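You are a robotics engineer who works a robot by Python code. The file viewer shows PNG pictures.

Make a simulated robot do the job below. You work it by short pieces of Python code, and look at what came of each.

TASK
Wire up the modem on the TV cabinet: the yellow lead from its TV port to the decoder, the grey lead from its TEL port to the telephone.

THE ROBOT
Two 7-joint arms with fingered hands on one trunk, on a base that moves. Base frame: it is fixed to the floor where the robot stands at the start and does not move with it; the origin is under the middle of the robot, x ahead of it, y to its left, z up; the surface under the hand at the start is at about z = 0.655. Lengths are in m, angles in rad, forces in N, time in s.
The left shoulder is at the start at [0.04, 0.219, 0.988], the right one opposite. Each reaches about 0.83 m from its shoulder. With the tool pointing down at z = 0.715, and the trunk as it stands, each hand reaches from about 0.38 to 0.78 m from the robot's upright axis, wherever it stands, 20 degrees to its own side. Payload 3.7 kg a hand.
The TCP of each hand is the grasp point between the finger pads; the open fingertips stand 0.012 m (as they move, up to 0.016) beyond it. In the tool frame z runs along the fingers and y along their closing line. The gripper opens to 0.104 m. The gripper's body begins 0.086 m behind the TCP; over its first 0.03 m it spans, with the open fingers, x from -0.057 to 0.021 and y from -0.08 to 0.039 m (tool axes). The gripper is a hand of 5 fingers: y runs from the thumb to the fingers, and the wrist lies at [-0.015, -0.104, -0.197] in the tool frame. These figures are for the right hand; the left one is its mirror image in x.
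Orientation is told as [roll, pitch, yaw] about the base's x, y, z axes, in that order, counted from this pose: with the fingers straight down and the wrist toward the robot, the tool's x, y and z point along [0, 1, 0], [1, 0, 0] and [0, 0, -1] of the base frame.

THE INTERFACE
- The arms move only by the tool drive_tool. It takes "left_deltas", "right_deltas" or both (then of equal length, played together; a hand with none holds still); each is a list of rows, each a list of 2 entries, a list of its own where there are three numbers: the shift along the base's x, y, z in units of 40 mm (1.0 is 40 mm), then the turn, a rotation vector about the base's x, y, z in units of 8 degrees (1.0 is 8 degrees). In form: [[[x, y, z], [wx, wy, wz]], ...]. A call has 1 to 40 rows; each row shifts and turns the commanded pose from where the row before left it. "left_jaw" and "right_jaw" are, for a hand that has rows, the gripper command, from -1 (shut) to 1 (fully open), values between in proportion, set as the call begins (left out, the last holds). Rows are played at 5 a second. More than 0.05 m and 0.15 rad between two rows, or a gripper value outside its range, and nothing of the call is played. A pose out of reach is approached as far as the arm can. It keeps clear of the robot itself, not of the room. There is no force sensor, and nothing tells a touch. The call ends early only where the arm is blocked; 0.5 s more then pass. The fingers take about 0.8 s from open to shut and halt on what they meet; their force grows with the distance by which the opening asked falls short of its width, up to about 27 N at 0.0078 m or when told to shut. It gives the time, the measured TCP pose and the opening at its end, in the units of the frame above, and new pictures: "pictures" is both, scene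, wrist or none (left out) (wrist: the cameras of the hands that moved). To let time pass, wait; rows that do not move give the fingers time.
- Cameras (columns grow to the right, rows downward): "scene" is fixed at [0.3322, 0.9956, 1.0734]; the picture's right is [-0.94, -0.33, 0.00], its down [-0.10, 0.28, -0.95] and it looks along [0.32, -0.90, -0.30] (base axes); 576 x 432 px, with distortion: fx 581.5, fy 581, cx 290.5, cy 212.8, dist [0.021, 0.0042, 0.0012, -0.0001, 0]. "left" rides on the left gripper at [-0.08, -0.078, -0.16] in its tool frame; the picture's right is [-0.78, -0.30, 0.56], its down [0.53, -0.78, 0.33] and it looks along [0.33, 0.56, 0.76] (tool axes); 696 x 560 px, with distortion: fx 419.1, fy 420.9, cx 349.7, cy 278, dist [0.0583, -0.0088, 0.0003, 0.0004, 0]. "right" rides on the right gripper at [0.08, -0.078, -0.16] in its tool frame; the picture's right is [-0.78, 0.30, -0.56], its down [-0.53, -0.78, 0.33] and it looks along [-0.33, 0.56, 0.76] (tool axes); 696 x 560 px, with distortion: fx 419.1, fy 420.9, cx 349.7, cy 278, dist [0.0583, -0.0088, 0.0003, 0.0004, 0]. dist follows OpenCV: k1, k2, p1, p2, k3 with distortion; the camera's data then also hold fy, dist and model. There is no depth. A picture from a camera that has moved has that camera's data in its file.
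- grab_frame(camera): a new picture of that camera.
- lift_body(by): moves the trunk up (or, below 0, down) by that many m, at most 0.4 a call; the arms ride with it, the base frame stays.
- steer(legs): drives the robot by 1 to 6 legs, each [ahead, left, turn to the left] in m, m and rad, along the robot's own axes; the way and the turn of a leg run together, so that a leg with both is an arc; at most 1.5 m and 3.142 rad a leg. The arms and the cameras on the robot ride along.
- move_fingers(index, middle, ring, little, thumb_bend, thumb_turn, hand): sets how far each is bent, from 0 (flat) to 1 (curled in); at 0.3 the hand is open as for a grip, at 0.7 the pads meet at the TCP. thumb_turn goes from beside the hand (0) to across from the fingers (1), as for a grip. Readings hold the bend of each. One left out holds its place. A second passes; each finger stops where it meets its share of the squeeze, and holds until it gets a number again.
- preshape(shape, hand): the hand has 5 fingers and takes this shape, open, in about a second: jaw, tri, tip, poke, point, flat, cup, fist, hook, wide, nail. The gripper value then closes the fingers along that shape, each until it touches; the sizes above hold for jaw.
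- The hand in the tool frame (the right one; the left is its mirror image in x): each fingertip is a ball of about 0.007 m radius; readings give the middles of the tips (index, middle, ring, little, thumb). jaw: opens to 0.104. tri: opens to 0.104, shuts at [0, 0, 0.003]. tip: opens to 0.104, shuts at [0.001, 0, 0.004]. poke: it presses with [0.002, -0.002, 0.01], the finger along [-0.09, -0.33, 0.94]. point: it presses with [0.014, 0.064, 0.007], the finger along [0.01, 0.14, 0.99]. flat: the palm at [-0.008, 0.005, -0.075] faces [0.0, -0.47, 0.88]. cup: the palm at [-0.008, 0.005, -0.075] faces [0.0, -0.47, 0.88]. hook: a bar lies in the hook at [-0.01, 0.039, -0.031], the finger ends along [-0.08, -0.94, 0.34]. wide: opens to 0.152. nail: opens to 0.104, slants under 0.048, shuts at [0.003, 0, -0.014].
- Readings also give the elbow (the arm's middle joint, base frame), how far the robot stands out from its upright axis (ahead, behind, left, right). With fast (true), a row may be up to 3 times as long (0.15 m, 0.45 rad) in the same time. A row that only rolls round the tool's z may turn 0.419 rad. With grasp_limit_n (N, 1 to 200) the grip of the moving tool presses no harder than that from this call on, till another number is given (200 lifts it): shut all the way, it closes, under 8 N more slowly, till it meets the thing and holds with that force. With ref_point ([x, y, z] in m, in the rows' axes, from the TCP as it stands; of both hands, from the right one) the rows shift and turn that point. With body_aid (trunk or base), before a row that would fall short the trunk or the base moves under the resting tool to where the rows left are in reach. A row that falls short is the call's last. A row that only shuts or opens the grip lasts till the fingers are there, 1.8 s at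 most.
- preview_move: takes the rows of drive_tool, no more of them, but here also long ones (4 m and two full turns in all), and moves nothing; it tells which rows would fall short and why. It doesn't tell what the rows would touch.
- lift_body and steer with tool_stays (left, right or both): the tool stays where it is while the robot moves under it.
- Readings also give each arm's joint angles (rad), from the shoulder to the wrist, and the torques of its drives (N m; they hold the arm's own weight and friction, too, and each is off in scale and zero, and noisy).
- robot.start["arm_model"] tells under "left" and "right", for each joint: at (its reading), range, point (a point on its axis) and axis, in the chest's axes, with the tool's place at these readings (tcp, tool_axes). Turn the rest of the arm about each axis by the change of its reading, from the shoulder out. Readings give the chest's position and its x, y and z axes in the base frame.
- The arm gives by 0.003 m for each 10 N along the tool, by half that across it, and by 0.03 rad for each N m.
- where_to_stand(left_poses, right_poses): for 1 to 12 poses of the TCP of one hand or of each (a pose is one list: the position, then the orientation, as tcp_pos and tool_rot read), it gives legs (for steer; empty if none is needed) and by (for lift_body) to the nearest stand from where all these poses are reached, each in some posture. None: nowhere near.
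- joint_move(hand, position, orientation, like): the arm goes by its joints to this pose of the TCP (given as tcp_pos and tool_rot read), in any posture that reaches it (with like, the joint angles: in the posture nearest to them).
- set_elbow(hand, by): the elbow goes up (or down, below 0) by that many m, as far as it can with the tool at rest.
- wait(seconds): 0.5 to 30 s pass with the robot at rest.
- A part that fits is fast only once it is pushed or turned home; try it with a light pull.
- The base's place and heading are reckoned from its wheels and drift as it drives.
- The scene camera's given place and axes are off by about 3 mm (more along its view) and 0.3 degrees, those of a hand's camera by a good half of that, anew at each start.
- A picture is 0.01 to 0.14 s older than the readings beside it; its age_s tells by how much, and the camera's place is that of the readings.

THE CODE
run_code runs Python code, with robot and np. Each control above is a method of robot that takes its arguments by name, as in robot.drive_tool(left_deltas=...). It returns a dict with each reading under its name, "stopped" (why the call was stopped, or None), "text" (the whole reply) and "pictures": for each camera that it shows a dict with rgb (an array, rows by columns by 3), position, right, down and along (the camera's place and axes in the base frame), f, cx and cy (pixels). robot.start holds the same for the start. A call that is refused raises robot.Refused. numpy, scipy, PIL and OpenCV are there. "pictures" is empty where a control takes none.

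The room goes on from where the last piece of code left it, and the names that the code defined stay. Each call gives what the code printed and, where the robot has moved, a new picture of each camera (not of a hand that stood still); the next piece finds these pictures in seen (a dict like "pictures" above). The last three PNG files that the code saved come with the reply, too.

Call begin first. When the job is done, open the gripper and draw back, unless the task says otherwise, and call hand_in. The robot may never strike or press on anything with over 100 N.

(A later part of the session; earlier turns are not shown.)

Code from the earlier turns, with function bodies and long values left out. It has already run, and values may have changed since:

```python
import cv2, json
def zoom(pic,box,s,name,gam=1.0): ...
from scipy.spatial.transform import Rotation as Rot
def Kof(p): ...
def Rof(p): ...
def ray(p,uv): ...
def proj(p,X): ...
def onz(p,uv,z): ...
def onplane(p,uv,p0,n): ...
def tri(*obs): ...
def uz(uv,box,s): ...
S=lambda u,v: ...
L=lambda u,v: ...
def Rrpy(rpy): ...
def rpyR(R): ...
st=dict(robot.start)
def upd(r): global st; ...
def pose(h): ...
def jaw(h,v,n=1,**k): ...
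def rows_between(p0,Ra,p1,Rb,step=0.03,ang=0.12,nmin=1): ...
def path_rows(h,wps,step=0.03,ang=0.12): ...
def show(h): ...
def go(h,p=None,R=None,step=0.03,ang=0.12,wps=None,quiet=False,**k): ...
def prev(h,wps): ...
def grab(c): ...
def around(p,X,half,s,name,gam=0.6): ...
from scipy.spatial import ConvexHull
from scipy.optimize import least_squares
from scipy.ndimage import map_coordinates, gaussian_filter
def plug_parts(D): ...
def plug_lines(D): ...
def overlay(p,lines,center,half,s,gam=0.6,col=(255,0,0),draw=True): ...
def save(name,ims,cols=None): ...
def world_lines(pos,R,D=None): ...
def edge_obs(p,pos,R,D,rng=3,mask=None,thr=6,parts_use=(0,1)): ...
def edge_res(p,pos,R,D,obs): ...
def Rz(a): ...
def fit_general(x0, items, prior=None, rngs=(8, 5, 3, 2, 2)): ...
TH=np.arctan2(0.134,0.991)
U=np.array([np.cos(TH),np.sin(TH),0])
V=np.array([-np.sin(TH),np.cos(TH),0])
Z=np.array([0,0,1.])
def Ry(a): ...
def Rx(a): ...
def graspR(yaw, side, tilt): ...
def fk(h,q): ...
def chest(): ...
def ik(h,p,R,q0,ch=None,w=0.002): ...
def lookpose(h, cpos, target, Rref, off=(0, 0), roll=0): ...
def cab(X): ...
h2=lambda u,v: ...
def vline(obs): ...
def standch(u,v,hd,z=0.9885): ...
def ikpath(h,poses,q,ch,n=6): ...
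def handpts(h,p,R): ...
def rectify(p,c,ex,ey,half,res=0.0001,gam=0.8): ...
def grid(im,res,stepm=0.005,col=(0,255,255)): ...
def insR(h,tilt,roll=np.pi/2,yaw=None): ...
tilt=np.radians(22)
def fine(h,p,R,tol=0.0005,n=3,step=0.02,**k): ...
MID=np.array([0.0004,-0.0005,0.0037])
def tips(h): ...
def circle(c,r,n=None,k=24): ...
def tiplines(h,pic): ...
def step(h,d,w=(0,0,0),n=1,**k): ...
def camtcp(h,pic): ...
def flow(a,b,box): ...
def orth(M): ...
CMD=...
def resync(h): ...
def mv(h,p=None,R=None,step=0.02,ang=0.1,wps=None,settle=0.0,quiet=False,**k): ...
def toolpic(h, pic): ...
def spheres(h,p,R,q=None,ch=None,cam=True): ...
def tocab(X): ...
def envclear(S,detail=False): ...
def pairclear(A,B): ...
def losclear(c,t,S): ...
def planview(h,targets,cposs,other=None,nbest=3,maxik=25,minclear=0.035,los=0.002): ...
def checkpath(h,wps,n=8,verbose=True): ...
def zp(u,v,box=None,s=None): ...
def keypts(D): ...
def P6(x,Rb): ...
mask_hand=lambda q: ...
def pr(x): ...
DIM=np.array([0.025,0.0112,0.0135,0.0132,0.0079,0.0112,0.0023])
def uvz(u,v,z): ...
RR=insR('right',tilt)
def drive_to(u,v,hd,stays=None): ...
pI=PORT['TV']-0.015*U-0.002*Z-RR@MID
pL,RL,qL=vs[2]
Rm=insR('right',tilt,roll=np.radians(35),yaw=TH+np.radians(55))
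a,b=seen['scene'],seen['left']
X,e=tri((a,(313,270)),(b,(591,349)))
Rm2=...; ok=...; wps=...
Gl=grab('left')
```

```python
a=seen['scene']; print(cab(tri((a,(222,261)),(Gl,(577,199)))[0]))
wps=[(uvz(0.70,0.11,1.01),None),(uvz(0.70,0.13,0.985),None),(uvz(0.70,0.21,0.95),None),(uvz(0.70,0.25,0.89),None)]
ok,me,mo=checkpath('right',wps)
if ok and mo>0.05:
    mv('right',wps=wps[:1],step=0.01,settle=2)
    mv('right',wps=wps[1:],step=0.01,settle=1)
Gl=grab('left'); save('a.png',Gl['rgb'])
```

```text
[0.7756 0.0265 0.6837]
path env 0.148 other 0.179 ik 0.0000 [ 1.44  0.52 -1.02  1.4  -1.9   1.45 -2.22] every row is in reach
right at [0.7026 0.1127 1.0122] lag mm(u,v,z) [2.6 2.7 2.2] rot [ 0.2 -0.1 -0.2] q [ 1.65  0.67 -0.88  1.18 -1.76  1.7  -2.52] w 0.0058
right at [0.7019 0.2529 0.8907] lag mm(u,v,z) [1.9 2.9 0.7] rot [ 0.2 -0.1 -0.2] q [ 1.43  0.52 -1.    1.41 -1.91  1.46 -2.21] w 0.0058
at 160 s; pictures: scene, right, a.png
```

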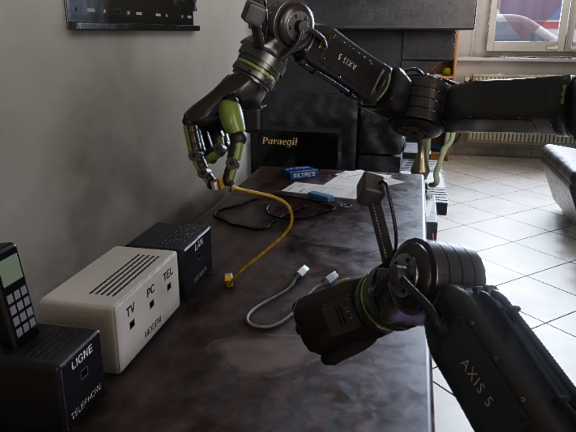

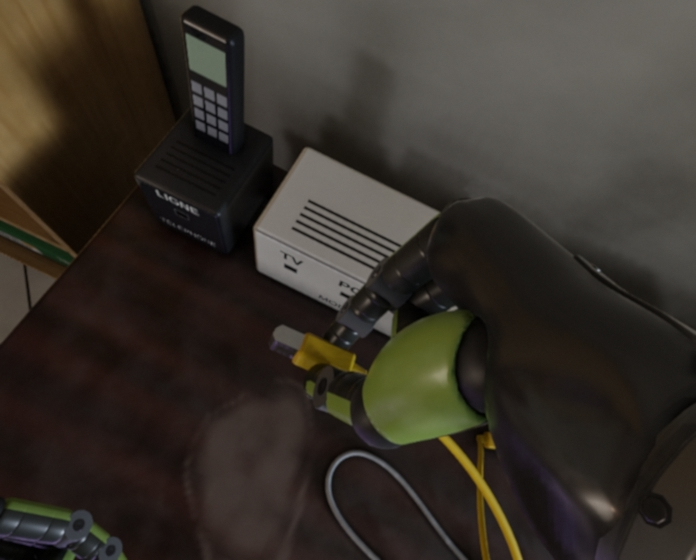

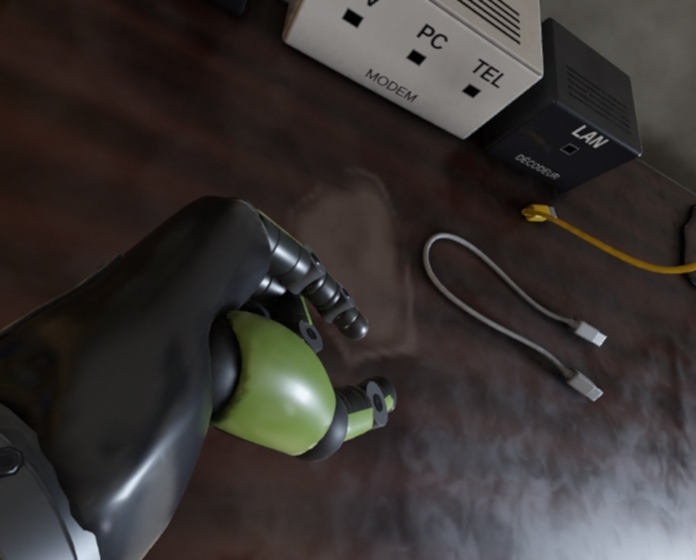

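```python
a=seen['scene']; X=tri((a,(229,280)),(Gl,(537,213)))[0]; print(cab(X))
save('a.png',[overlay(a,[],X,(30,30),10),overlay(Gl,[],X,(30,30),10)])
```

```text
[0.7489 0.0712 0.6689]
at 160 s; pictures: a.png
```

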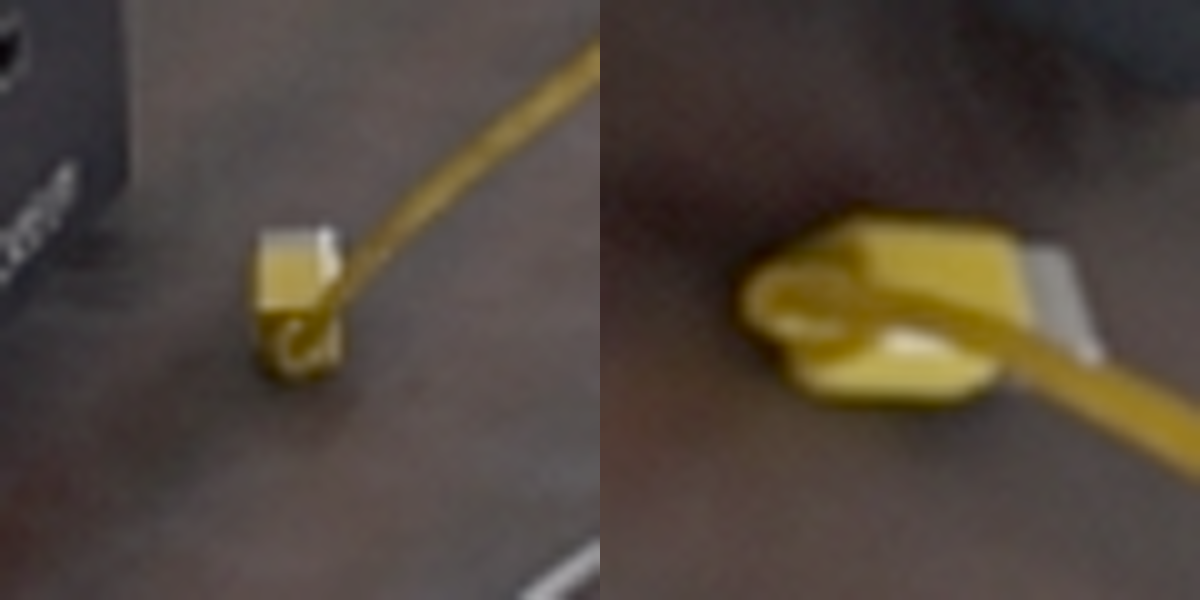

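```python
wps=[(uvz(0.72,0.28,0.85),RR)]
ok,me,mo=checkpath('right',wps)
if ok and mo>0.04: mv('right',wps=wps,step=0.01,ang=0.06,settle=1)
Gl=grab('left'); save('a.png',Gl['rgb'])
```

```text
path env 0.095 other 0.119 ik 0.0000 [ 0.98  0.56 -0.7   1.49 -1.71  1.18 -0.52] every row is in reach
right at [0.7229 0.2807 0.8523] lag mm(u,v,z) [2.9 0.7 2.3] rot [-0.4 -0.1  0.1] q [ 0.97  0.54 -0.66  1.49 -1.74  1.22 -0.53] w 0.0058
at 169 s; pictures: scene, right, a.png
```

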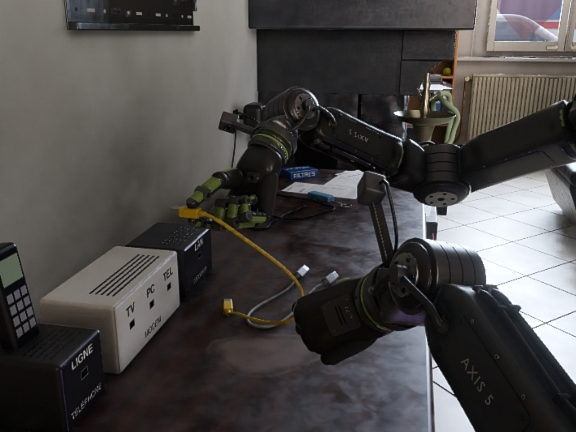

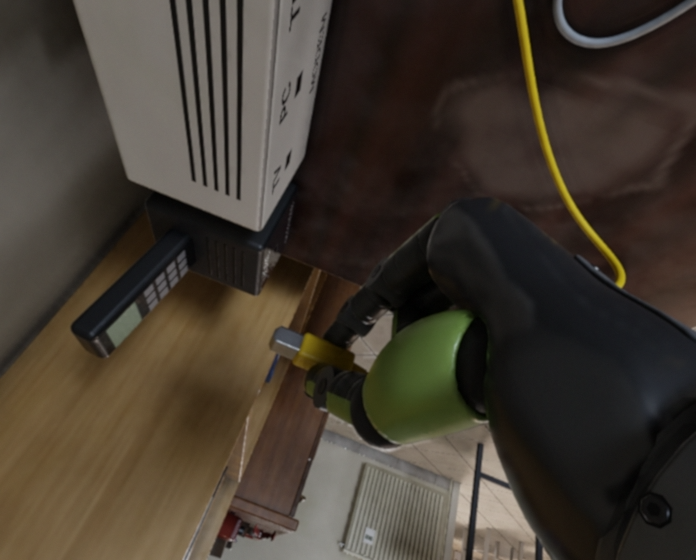

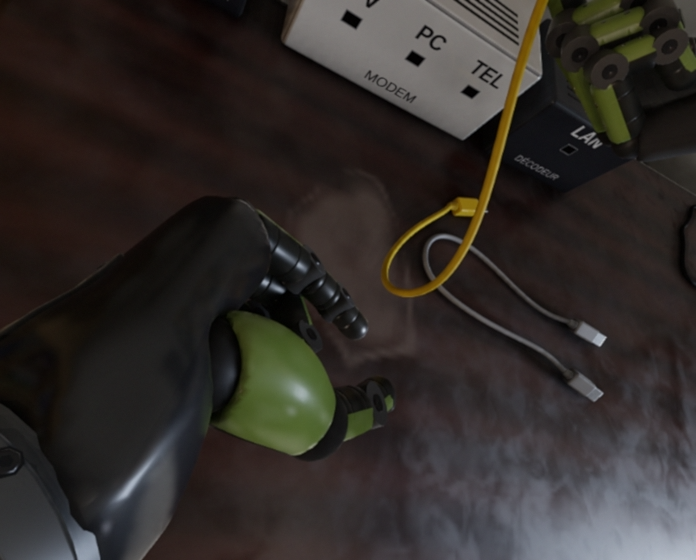

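```python
wps=[(uvz(0.60,0.44,0.80),RL),(pL+uvz(0,0.02,0.02),RL),(pL,RL)]
ok,me,mo=checkpath('left',wps)
print(pairclear(spheres('left',pL,RL,qL),spheres('right',*pose('right'),st['right_joint angles'])))
wR=[(pI-0.055*U+0.06*Z,RR),(pI-0.05*U+0.002*Z,RR)]
ok2,me2,mo2=checkpath('right',wR)
```

```text
path env 0.039 other 0.035 ik 0.0000 [ 1.25  0.2  -1.18  1.12  0.89 -1.53  1.47] every row is in reach
0.034945067492520174
path env 0.011 other 0.084 ik 0.0000 [ 0.8   0.39 -0.72  1.24 -1.78  0.98 -0.79] every row is in reach
at 169 s; pictures: scene
```

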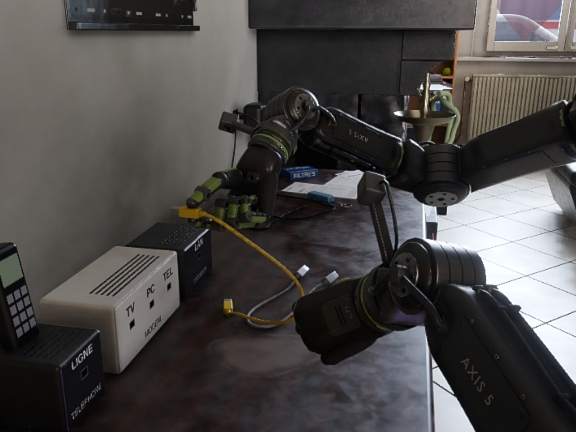

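```python
mv('left',uvz(0.54,0.44,0.80),None,step=0.03)
mv('right',wps=wR,step=0.01,settle=0.5)
ok,me,mo=checkpath('left',wps)
if ok and mo>0.04: mv('left',wps=wps,step=0.025,settle=1)
H1,H2=grab('left'),grab('right')
nz=CMD['right'][0]+RR@MID+0.02*U
save('a.png',[overlay(H1,[],nz+0.012*U,(70,90),5),overlay(H2,[],nz+0.02*U,(90,90),5)])
```

```text
left at [0.5408 0.4429 0.7978] lag mm(u,v,z) [ 0.8  2.9 -2.2] rot [-0.   0.   0.1] q [ 0.67  1.03 -0.75  2.15  1.17 -0.86  1.66] w 0.0201
right at [0.7372 0.3165 0.7123] lag mm(u,v,z) [2.7 1.9 2.3] rot [-0.4 -0.  -0.1] q [ 0.82  0.4  -0.74  1.23 -1.78  0.98 -0.78] w 0.0058
path env 0.039 other 0.059 ik 0.0000 [ 1.27  0.21 -1.22  1.12  0.93 -1.52  1.49] every row is in reach
left at [0.6961 0.3894 0.7103] lag mm(u,v,z) [-0.2  1.3 -2.1] rot [ 0.3  0.  -0.2] q [ 1.28  0.22 -1.22  1.14  0.93 -1.52  1.49] w 0.0201
at 180 s; pictures: scene, right, left, a.png
```

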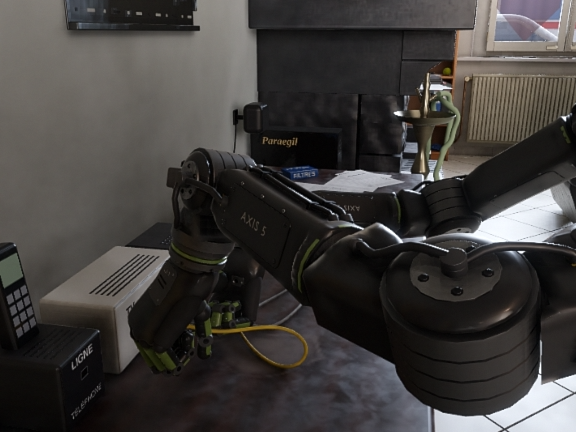

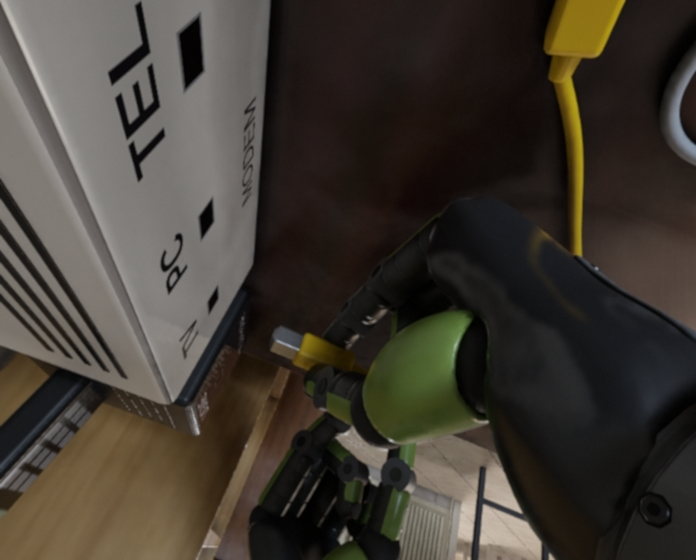

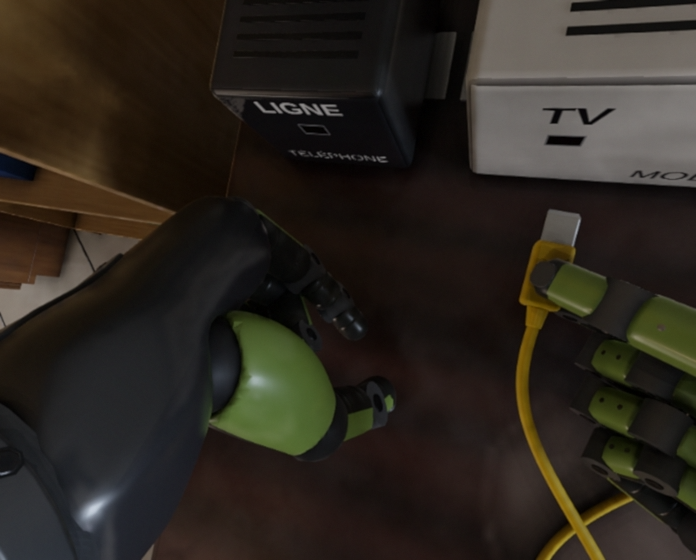

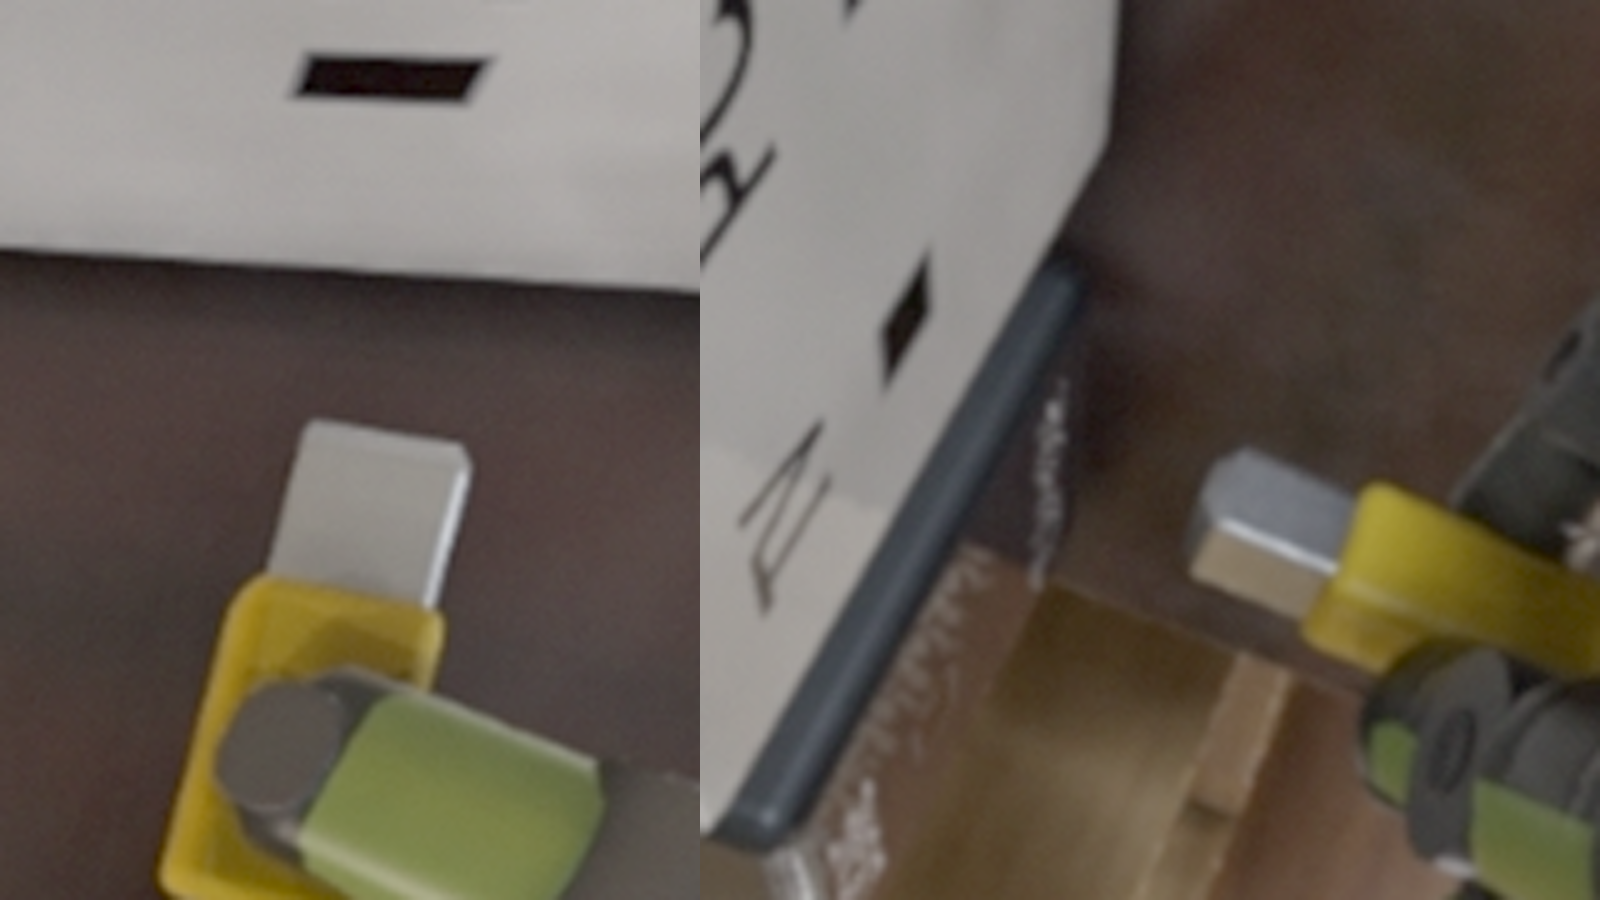

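```python
def lin(p):
    if '_lin' not in p: p['_lin']=gaussian_filter((p['rgb'].astype(np.float32)/255)**2.2,(0.4,0.4,0))
    return p['_lin']
def find_edge(p,q,n,rng,pol=0,rel=0.25):
    im=lin(p); ts=np.arange(-rng-0.5,rng+.51,0.25); pts=q+np.outer(ts,n)
    pr=np.stack([map_coordinates(im[...,c],[pts[:,1],pts[:,0]],order=1) for c in range(3)],1)
    d=pr[4:]-pr[:-4]; g=np.linalg.norm(d,axis=1) if pol==0 else pol*d.sum(1)/1.73
    gs=g/np.sqrt(np.linalg.norm(pr[4:]+pr[:-4],axis=1)+0.004)
    m=np.argmax(gs*(1-0.3*(ts[2:-2]/rng)**2))
    for _ in range(4):
        if 0<m<len(g)-1: m=m-1+int(np.argmax(g[m-1:m+2]))
    if m==0 or m==len(g)-1 or gs[m]<0.03: return None
    lo,hi=max(0,m-4),m+5; w=np.clip(g[lo:hi]-0.55*g[m],0,None); return q+n*(ts[2:-2][lo:hi]*w).sum()/w.sum()
def edge_obs(p,pos,R,D,rng=3,mask=None,parts_use=(0,1)):
    parts=plug_parts(D); uv=[proj(p,a@R.T+pos) for a in parts]; hs=[ConvexHull(u) for u in uv]; out=[]; H_,W_=p['rgb'].shape[:2]
    for k in parts_use:
        vs=hs[k].vertices
        for i,j in zip(vs,np.roll(vs,-1)):
            a,b=uv[k][i],uv[k][j]; ln=np.linalg.norm(b-a)
            if ln<3.5: continue
            n=np.array([(b-a)[1],-(b-a)[0]])/ln
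            for f in np.linspace(1.2/ln,1-1.2/ln,max(2,int(ln/1.5))):
                q=a+(b-a)*f
                if any((hs[m].equations[:,:2]@q+hs[m].equations[:,2]).max()<2 for m in range(3) if m!=k): continue
                if not(5<q[0]<W_-5 and 5<q[1]<H_-5) or (mask is not None and mask(q)): continue
                e=find_edge(p,q,n,rng)
                if e is not None: out.append((k,i,j,e))
    return out
PW,PH=0.013,0.009
def port_corners(c,th=None,w=None,h=None):
    v=Rz(TH if th is None else th)[:,1]; w=w or PW;h=h or PH
    return np.array([c+a*w/2*v+b*h/2*Z for a,b in[(1,1),(-1,1),(-1,-1),(1,-1)]])
def quad_obs(p,C,rng,mask=None,pol=1):
    uv=proj(p,C); cen=uv.mean(0); out=[]
    for i in range(4):
        a,b=uv[i],uv[(i+1)%4]; ln=np.linalg.norm(b-a); n=np.array([(b-a)[1],-(b-a)[0]])/ln
        if n@(a-cen)<0:n=-n
        for f in np.linspace(0.22,0.78,max(3,int(ln/2))):
            q=a+(b-a)*f
            if mask is not None and mask(q): continue
            e=find_edge(p,q,n,rng,pol)
            if e is not None: out.append((i,e))
    return out
def quad_res(p,C,obs):
    uv=proj(p,C); r=[]
    for i,q in obs:
        a,b=uv[i],uv[(i+1)%4]; d=(b-a)/np.linalg.norm(b-a); r.append(d[1]*(q-a)[0]-d[0]*(q-a)[1])
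    return np.array(r)
def port_px(p,c,rngs=(9,5,3,2),mask=None,w=None,h=None,pol=1):
    # fits the port's outline in one picture; gives the pixel of its middle and its size
    o=np.array(p['position']); d=(c-o)/np.linalg.norm(c-o); e1=np.cross(d,Z);e1/=np.linalg.norm(e1);e2=np.cross(d,e1)
    w=w or PW;h=h or PH
    x=np.array([0,0,w,h]); Cf=lambda x:port_corners(c+x[0]*e1+x[1]*e2,None,x[2],x[3])
    for rng in rngs:
        ob=quad_obs(p,Cf(x),rng,mask,pol)
        x=least_squares(lambda x:np.r_[quad_res(p,Cf(x),ob),(x[2:]-[w,h])*(3000 if rng>3 else 300)],x,loss='soft_l1',f_scale=0.4,x_scale=0.001).x
    return proj(p,c+x[0]*e1+x[1]*e2)[0],x[2:]
def port3(pics,c,**k):
    o=[(p,)+port_px(p,c,**k) for p in pics]; X,e=tri(*[(p,uv) for p,uv,s in o])
    print('port',cab(X),'gap',(e*1000).round(1),'size',[(s*1000).round(1) for p,uv,s in o]); return X,[uv for p,uv,s in o]
def shifted(p,X,uv):
    # moves the camera so that X falls on uv
    o,d=ray(p,uv); e=(X-o)-d*((X-o)@d); q=dict(p); q['position']=o+e; return q
def closed(C): return np.vstack([C,C[:1]])
c0=tri((H1,(564.5,140.5)),(H2,(213.5,298)))[0]
XP,uvs=port3([H1,H2],c0)
h1,h2_=shifted(H1,XP,uvs[0]),shifted(H2,XP,uvs[1])
# direction of the modem front from the three ports in the right picture
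for n,uv in[('PC',(207,218)),('TEL',(191,52))]:
    c=onz(h2_,uv,XP[2]); u2,s=port_px(h2_,c); c=onz(h2_,u2,XP[2]); print(n,cab(c-XP),s)
Rp0=Rz(TH)@Rx(np.pi/2)
def fingermask(h,pic,extra=0.002):
    p,R=pose(h); F=np.array(st[h+'_fingertips']); pts=[]
    th=F[4]; ix=F[0]
    for t in np.linspace(0,1,6):
        pts.append((th+t*np.array([0,-0.022,-0.03]),0.0085+0.003*t)); pts.append((ix+t*np.array([0,0.016,-0.022]),0.007))
    o=[]
    for c,r in pts:
        c=R@c+p; uv=proj(pic,c)[0]; dd=(c-pic['position'])@pic['along']; o.append((*uv,(r+extra)*pic['f']/dd*np.linalg.norm(c-pic['position'])/dd))
    o=np.array(o); return lambda q:(np.linalg.norm(o[:,:2]-q,axis=1)<o[:,2]).any()
def fitplug(h,pics,pos,R,D=None,rngs=(8,5,3,2,2),wrot=3):
    ms=[fingermask(h,p) for p in pics]; D=DIM if D is None else D
    x=fit_general(np.r_[pos,0,0,0],lambda x:[(p,*P6(x,R),D,m) for p,m in zip(pics,ms)],prior=lambda x:x[3:]*wrot,rngs=rngs); return P6(x,R)
def report(pos,R,XP):
    tip=pos+R[:,0]*DIM[3]; e=Rot.from_matrix(Rz(TH).T@R@Rp0.T@Rz(TH)).as_rotvec()
    print('tip-port mm (u,v,z)',(cab(tip-XP)*1000).round(2),'roll,pitch,yaw deg',np.degrees(e).round(1)); return tip
pos0=tri((h1,(558,245)),(h2_,(299,349)))[0]-0.002*Z
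pos,Rp=fitplug('right',[h1,h2_],pos0,Rp0); report(pos,Rp,XP)
def showfit(pics,pos,Rp,XP,name='a.png',half=(60,75),s=6):
    save(name,[overlay(p,world_lines(pos,Rp)+[closed(port_corners(XP))],(pos+XP)/2-0.003*U,half,s) for p in pics])
showfit([h1,h2_],pos,Rp,XP,half=(75,85),s=5)
```

```text
port [0.8021 0.3196 0.706 ] gap [0.7 0.7] size [array([14.2, 10.2]), array([13.9, 10.2])]
PC [-0.0002 -0.0599  0.    ] [0.0137 0.01  ]
TEL [-0.0005 -0.1196  0.    ] [0.0135 0.01  ]
n [80, 56] med 0.2242686049723388
tip-port mm (u,v,z) [-32.63  -3.52   8.01] roll,pitch,yaw deg [ 0.7 -1.6 -6.2]
at 180 s; pictures: a.png
```

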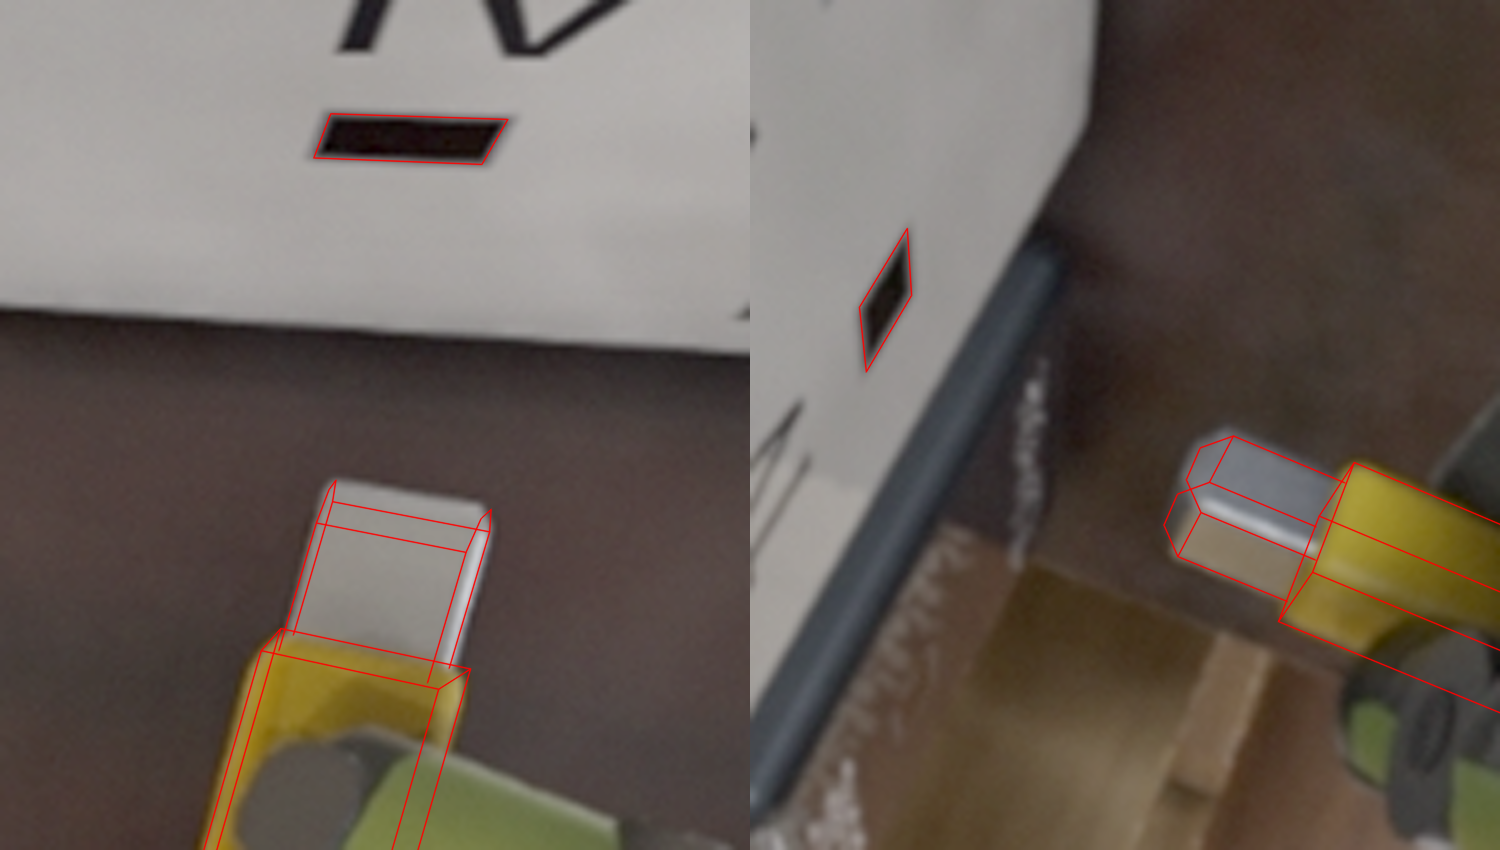

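```python
ms=[fingermask('right',p) for p in(h1,h2_)]
x=fit_general(np.r_[pos,0,0,0,DIM],lambda x:[(p,*P6(x,Rp),x[6:],m) for p,m in zip((h1,h2_),ms)],prior=lambda x:np.r_[x[3:6]*3,(x[6:]-DIM)*1500],rngs=(3,2,2))
print(x[6:]*1000); DIM=x[6:].copy(); pos,Rp=P6(x,Rp); report(pos,Rp,XP)
PW,PH=0.0139,0.010
def align(h,pos,Rp,XP,gap,Rt=None,dv=0,dz=0,gain=1.0,**k):
    # moves the tool so that the plug's tip is gap before the port and square to it
    Rt=Rp0 if Rt is None else Rt
    tip=pos+Rp[:,0]*DIM[3]; w=Rot.from_matrix(Rt@Rp.T).as_rotvec()*gain; dR=Rot.from_rotvec(w).as_matrix()
    pm=pose(h)[0]; a,A=CMD[h]; goal=XP-gap*U+dv*V+dz*Z
    pn=goal+dR@(pm-tip); return mv(h,a+(pn-pm),dR@A,step=0.006,ang=0.04,settle=0.6,**k),goal-Rt[:,0]*DIM[3],dR@Rp
r,pos,Rp=align('right',pos,Rp,XP,0.012)
def measure(h,pos,Rp,XP,portmask=None,show=True,**k):
    A_,B_=grab('left'),grab('right')
    X,uvs=port3([A_,B_],XP,mask=portmask,**k); pics=[shifted(A_,X,uvs[0]),shifted(B_,X,uvs[1])]
    pos,Rp=fitplug(h,pics,pos+(X-XP),Rp,rngs=(5,3,2,2)); report(pos,Rp,X)
    if show: showfit(pics,pos,Rp,X,half=(55,60),s=7)
    return pos,Rp,X,pics
pos,Rp,XP,pics=measure('right',pos,Rp,XP)
```

```text
n [84, 54] med 0.10630869942123478
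[25.0627 10.6887 14.9184 13.8762  7.8028 11.1112  2.0992]
tip-port mm (u,v,z) [-32.67  -3.43   7.99] roll,pitch,yaw deg [ 0.5 -1.  -4.9]
right at [0.7569 0.3173 0.7039] lag mm(u,v,z) [1.7 2.  1.3] rot [-0.3 -0.  -0.1] q [ 0.91  0.32 -0.73  1.   -1.68  1.06 -0.99] w 0.0059
port [0.8023 0.3195 0.7043] gap [0.2 0.2] size [array([13.8, 10. ]), array([16.4, 11.7])]
n [79, 62] med 0.29050990335788696
tip-port mm (u,v,z) [-13.64   2.04   1.48] roll,pitch,yaw deg [ 1.4 -1.1  0.8]
at 181 s; pictures: scene, right, a.png
```

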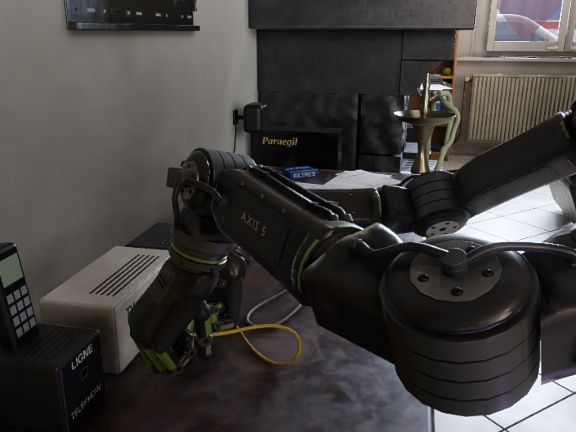

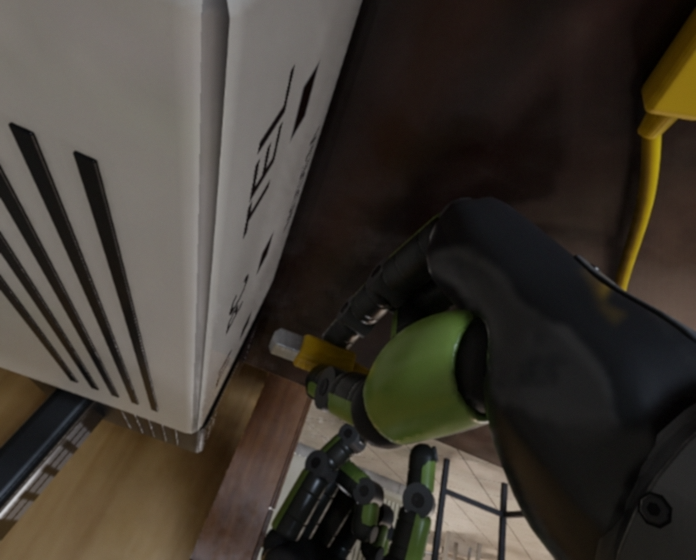

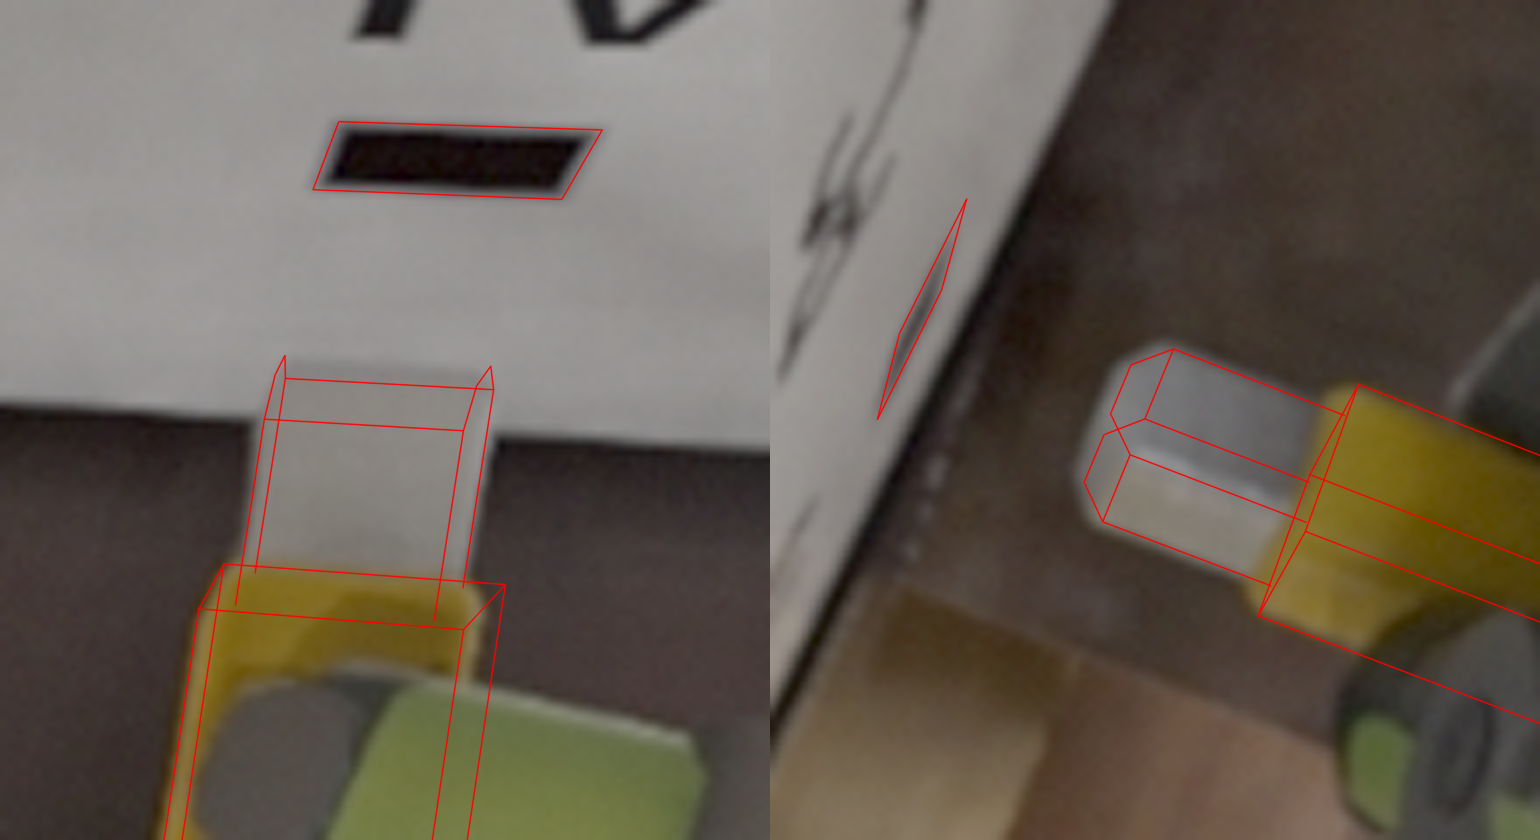

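```python
def lin(p):
    if '_l2' not in p: p['_l2']=gaussian_filter((p['rgb'].astype(np.float32)/255),(0.4,0.4,0))
    return p['_l2']
PW,PH=0.013,0.009
X,uvs=port3(pics,XP); pics=[shifted(p,X,u) for p,u in zip(pics,uvs)]; XP=X
DIM=np.array([0.025,0.0112,0.0138,0.0135,0.008,0.0116,0.0022])
ms=[fingermask('right',p) for p in pics]
x=fit_general(np.r_[pos,0,0,0,DIM],lambda x:[(p,*P6(x,Rp),x[6:],m) for p,m in zip(pics,ms)],prior=lambda x:np.r_[x[3:6]*3,(x[6:]-DIM)*1500],rngs=(3,2,2))
print(x[6:]*1000); report(*P6(x,Rp),XP)
pos,Rp=fitplug('right',pics,pos,Rp,rngs=(3,2,2)); report(pos,Rp,XP)
ims=[]
for p,m in zip(pics,ms):
    im=overlay(p,world_lines(pos,Rp)+[closed(port_corners(XP))],(pos+XP)/2-0.008*U,(50,60),7,gam=0.85)
    for k,i,j,q in edge_obs(p,pos,Rp,DIM,2,m): cv2.circle(im,tuple(int(t) for t in((q-overlay.box+.5)*7)),2,(0,255,255),-1)
    ims.append(im)
save('a.png',ims)
```

```text
port [0.7985 0.3208 0.7153] gap [0.8 0.8] size [array([13.1,  8.9]), array([22.2, 19.4])]
n [78, 69] med 0.14740472310695685
[25.0177 12.6321 14.6276 13.5152  9.652  11.7084  2.1702]
tip-port mm (u,v,z) [-9.63  0.41 -9.58] roll,pitch,yaw deg [-10.   -1.8  -0.4]
n [73, 68] med 0.2644705667231831
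tip-port mm (u,v,z) [-9.33  0.66 -9.62] roll,pitch,yaw deg [ 1.8 -2.5 -0.7]
at 181 s; pictures: a.png
```

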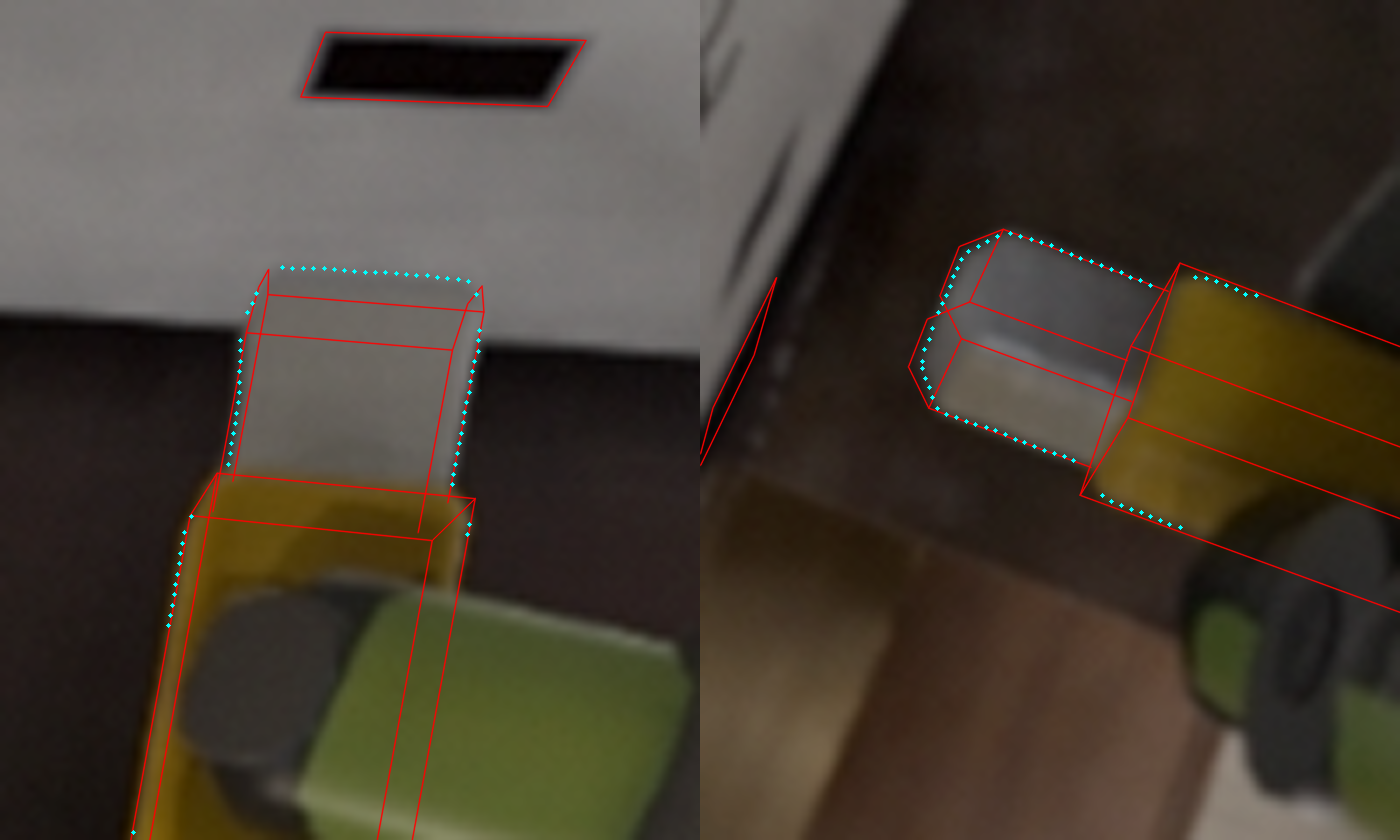

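```python
XP,uvs=port3([H1,H2],c0,rngs=(4,3,2)); h1,h2_=shifted(H1,XP,uvs[0]),shifted(H2,XP,uvs[1])
ms=[lambda q:q[1]>255 and q[0]>548,mask_hand]
posH=tri((h1,(558,245)),(h2_,(299,349)))[0]-0.002*Z
x=fit_general(np.r_[posH,0,0,0,DIM],lambda x:[(p,*P6(x,Rz(-0.09)@Rp0),x[6:],m) for p,m in zip((h1,h2_),ms)],prior=lambda x:np.r_[x[3:6]*10,(x[6:]-DIM)*2000],rngs=(6,3,2,2))
print(x[6:]*1000); report(*P6(x,Rz(-0.09)@Rp0),XP)
def measure1(h,XP,pos,Rp,zrel,portmask=None,ref=None,rngs=(6,4,2,2)):
    o='left' if h=='right' else 'right'; p=grab(o)
    if ref is None:
        uv,s=port_px(p,XP,rngs=(5,3,2),mask=portmask); p=shifted(p,XP,uv)
    else:
        p=dict(p); p.update({k:ref[k] for k in('position','right','down','along')})
    m=fingermask(h,p); f=lambda x:(np.array([x[0],x[1],XP[2]+zrel]),Rz(x[2])@Rp)
    x=fit_general([pos[0],pos[1],0],lambda x:[(p,*f(x),DIM,m)],rngs=rngs); pos,Rp=f(x); report(pos,Rp,XP); return pos,Rp,p
pos,Rp,pa=measure1('right',XP,XP-0.027*U+0.002*V,Rp0,0.0005)
showfit([pa],pos,Rp,XP,half=(55,60),s=8)
```

```text
port [0.8021 0.3195 0.7061] gap [0.7 0.7] size [array([13.2,  9. ]), array([11.9,  9.1])]
n [103, 68] med 0.13417576861497338
[25.1801 11.0199 15.1068 14.0345  8.0728 11.2717  2.2709]
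tip-port mm (u,v,z) [-33.03  -3.38   7.87] roll,pitch,yaw deg [ 1.  -0.7 -4.9]
n [75] med 0.24571337697875673
tip-port mm (u,v,z) [-13.45   1.78   0.5 ] roll,pitch,yaw deg [ 0. -0. -1.]
at 181 s; pictures: a.png
```

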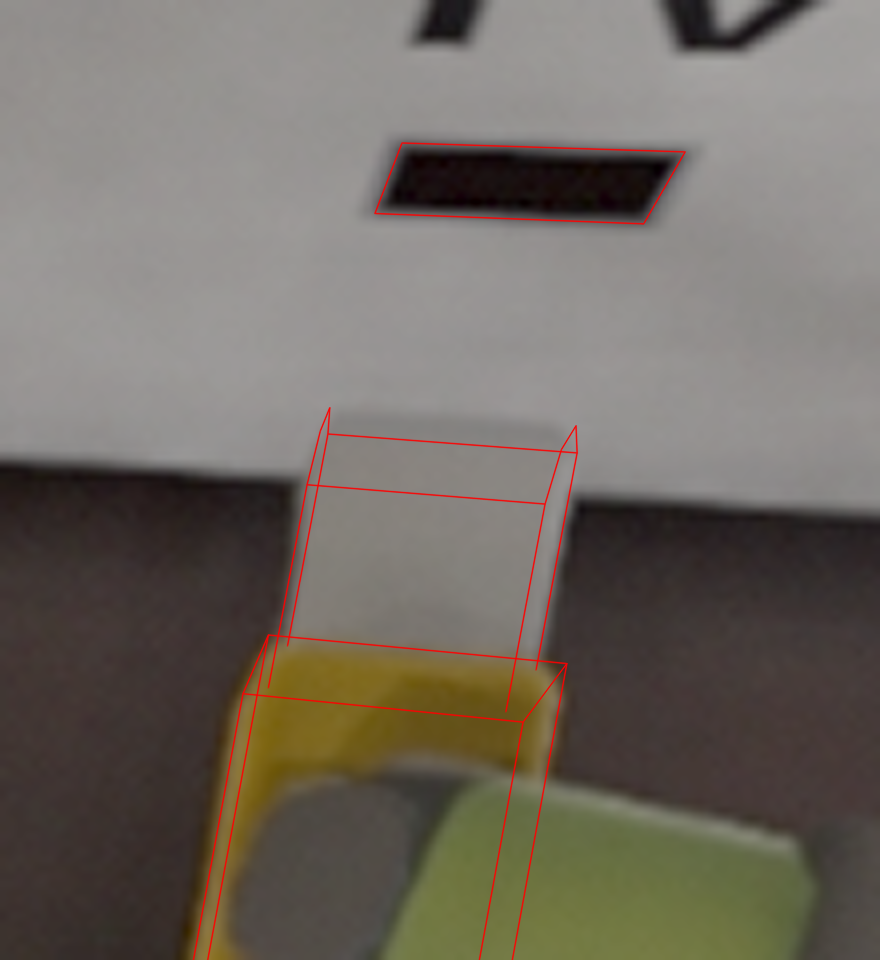

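```python
DIM=np.array([0.0251,0.011,0.015,0.014,0.008,0.0114,0.0023])
pos,Rp,pa=measure1('right',XP,pos,Rp0,0.0005)
def nudge(h,du=0,dv=0,dz=0,yaw=0,pitch=0,roll=0,about=None,step=0.004,settle=0.6,**k):
    a,A=CMD[h]; dR=Rot.from_rotvec(np.radians(yaw*Z+pitch*V+roll*U)).as_matrix(); d=uvz(du,dv,dz)*1e-3
    if about is not None: d=d+(dR-np.eye(3))@(pose(h)[0]-about)
    return mv(h,a+d,dR@A,step=step,ang=0.04,settle=settle,**k)
nudge('right',9.5,-1.8,-0.3)
pos,Rp,pb=measure1('right',XP,pos+uvz(9.5,-1.8,0)*1e-3,Rp0,0.0,ref=pa)
pr_=grab('right')
save('a.png',[overlay(pb,world_lines(pos,Rp)+[closed(port_corners(XP))],XP-0.01*U,(45,50),8,0.8),overlay(pb,[],XP-0.01*U,(45,50),8,0.8)]); print(st['right_joint torques'])
```

```text
n [77] med 0.14685858530124118
tip-port mm (u,v,z) [-13.36   1.84   0.5 ] roll,pitch,yaw deg [ 0.  -0.   0.2]
right at [0.7669 0.314  0.7031] lag mm(u,v,z) [2.1 0.4 0.8] rot [-0.5  0.1 -0.2] q [ 0.94  0.3  -0.72  0.92 -1.66  1.07 -1.04] w 0.0059
n [74] med 0.3547992802956843
tip-port mm (u,v,z) [-2.55 -0.75  0.  ] roll,pitch,yaw deg [ 0.  -0.   0.4]
[14.45, 0.53, 5.56, 6.2, 0.72, -0.31, 0.01]
at 183 s; pictures: scene, right, a.png
```

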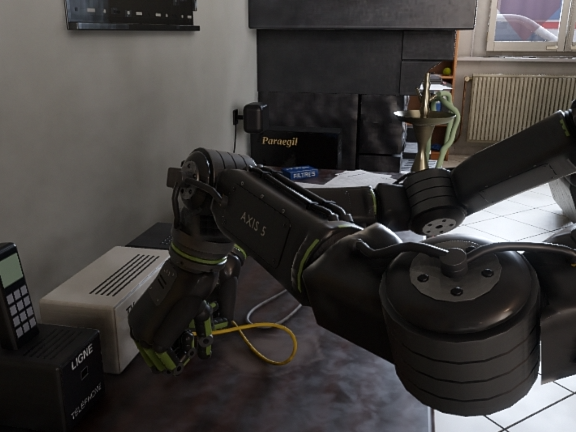

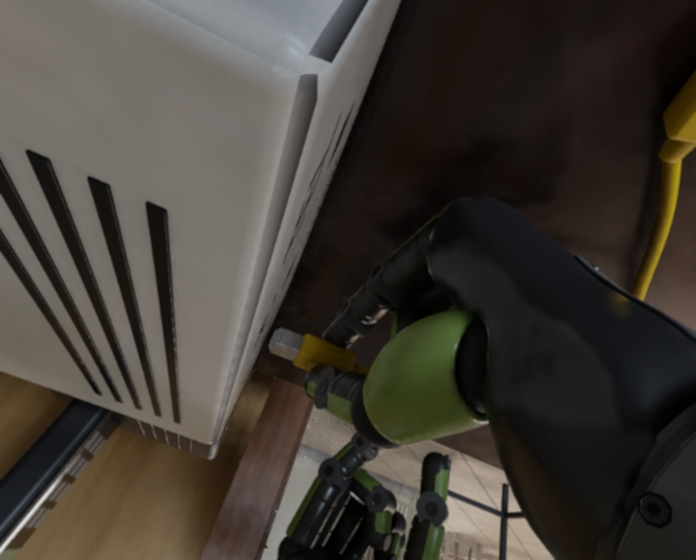

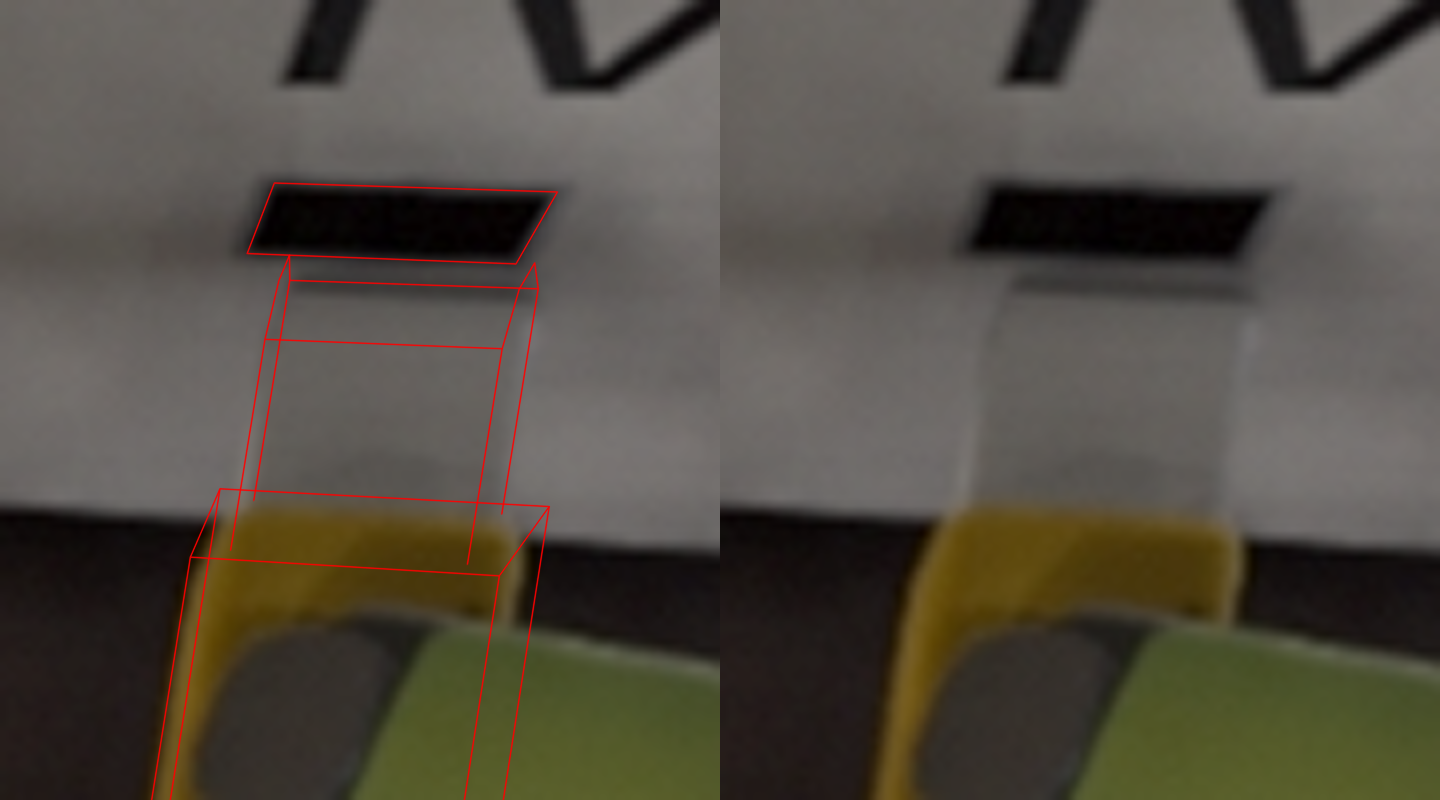

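```python
def snap(o,ref,XP,half=(40,45),s=6,gam=0.8):
    p=dict(grab(o)); p.update({k:ref[k] for k in('position','right','down','along')})
    return p,overlay(p,[closed(port_corners(XP))],XP-0.012*U,half,s,gam)
def force(h,t0):
    q=np.array(st[h+'_joint angles']); a,B,_=fk(h,q); J=np.array([(fk(h,q+np.eye(7)[i]*1e-4)[0]-a)/1e-4 for i in range(7)])
    w=np.array([1,1,1,1,4,4,4.]); F=np.linalg.lstsq(J*w[:,None],(np.array(st[h+'_joint torques'])-t0)*w,rcond=None)[0]
    return cab(chest()[1]@F).round(1)
t0=np.array(st['right_joint torques']); ims=[]
for du,dv in[(1.5,0.6),(1.5,0),(2,0)]:
    nudge('right',du,dv,0); p,im=snap('left',pa,XP); ims.append(im); print('  F',force('right',t0),st['right_fingertips'][0],st['right_fingertips'][4])
save('a.png',ims)
```

```text
right at [0.7691 0.3152 0.703 ] lag mm(u,v,z) [2.8 1.1 0.7] rot [-0.4  0.  -0.2] q [ 0.94  0.29 -0.72  0.91 -1.66  1.07 -1.04] w 0.0059
  F [ 0.3  0.5 -0.3] [0.0023, 0.0082, 0.0039] [0.001, -0.0133, 0.0029]
right at [0.7709 0.316  0.7038] lag mm(u,v,z) [3.1 1.8 1.5] rot [-0.4  0.  -0.2] q [ 0.95  0.29 -0.72  0.9  -1.66  1.07 -1.05] w 0.0059
  F [ 0.3  0.9 -0.4] [0.0023, 0.0082, 0.0039] [0.001, -0.0133, 0.0029]
right at [0.771  0.3148 0.7041] lag mm(u,v,z) [1.2 0.7 1.8] rot [-0.4  0.  -0. ] q [ 0.95  0.28 -0.72  0.88 -1.66  1.08 -1.06] w 0.0072
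  F [ 0.4  0.4 -0.4] [0.0006, 0.0095, 0.0041] [0.0017, -0.0122, 0.0032]
at 186 s; pictures: scene, right, a.png
```

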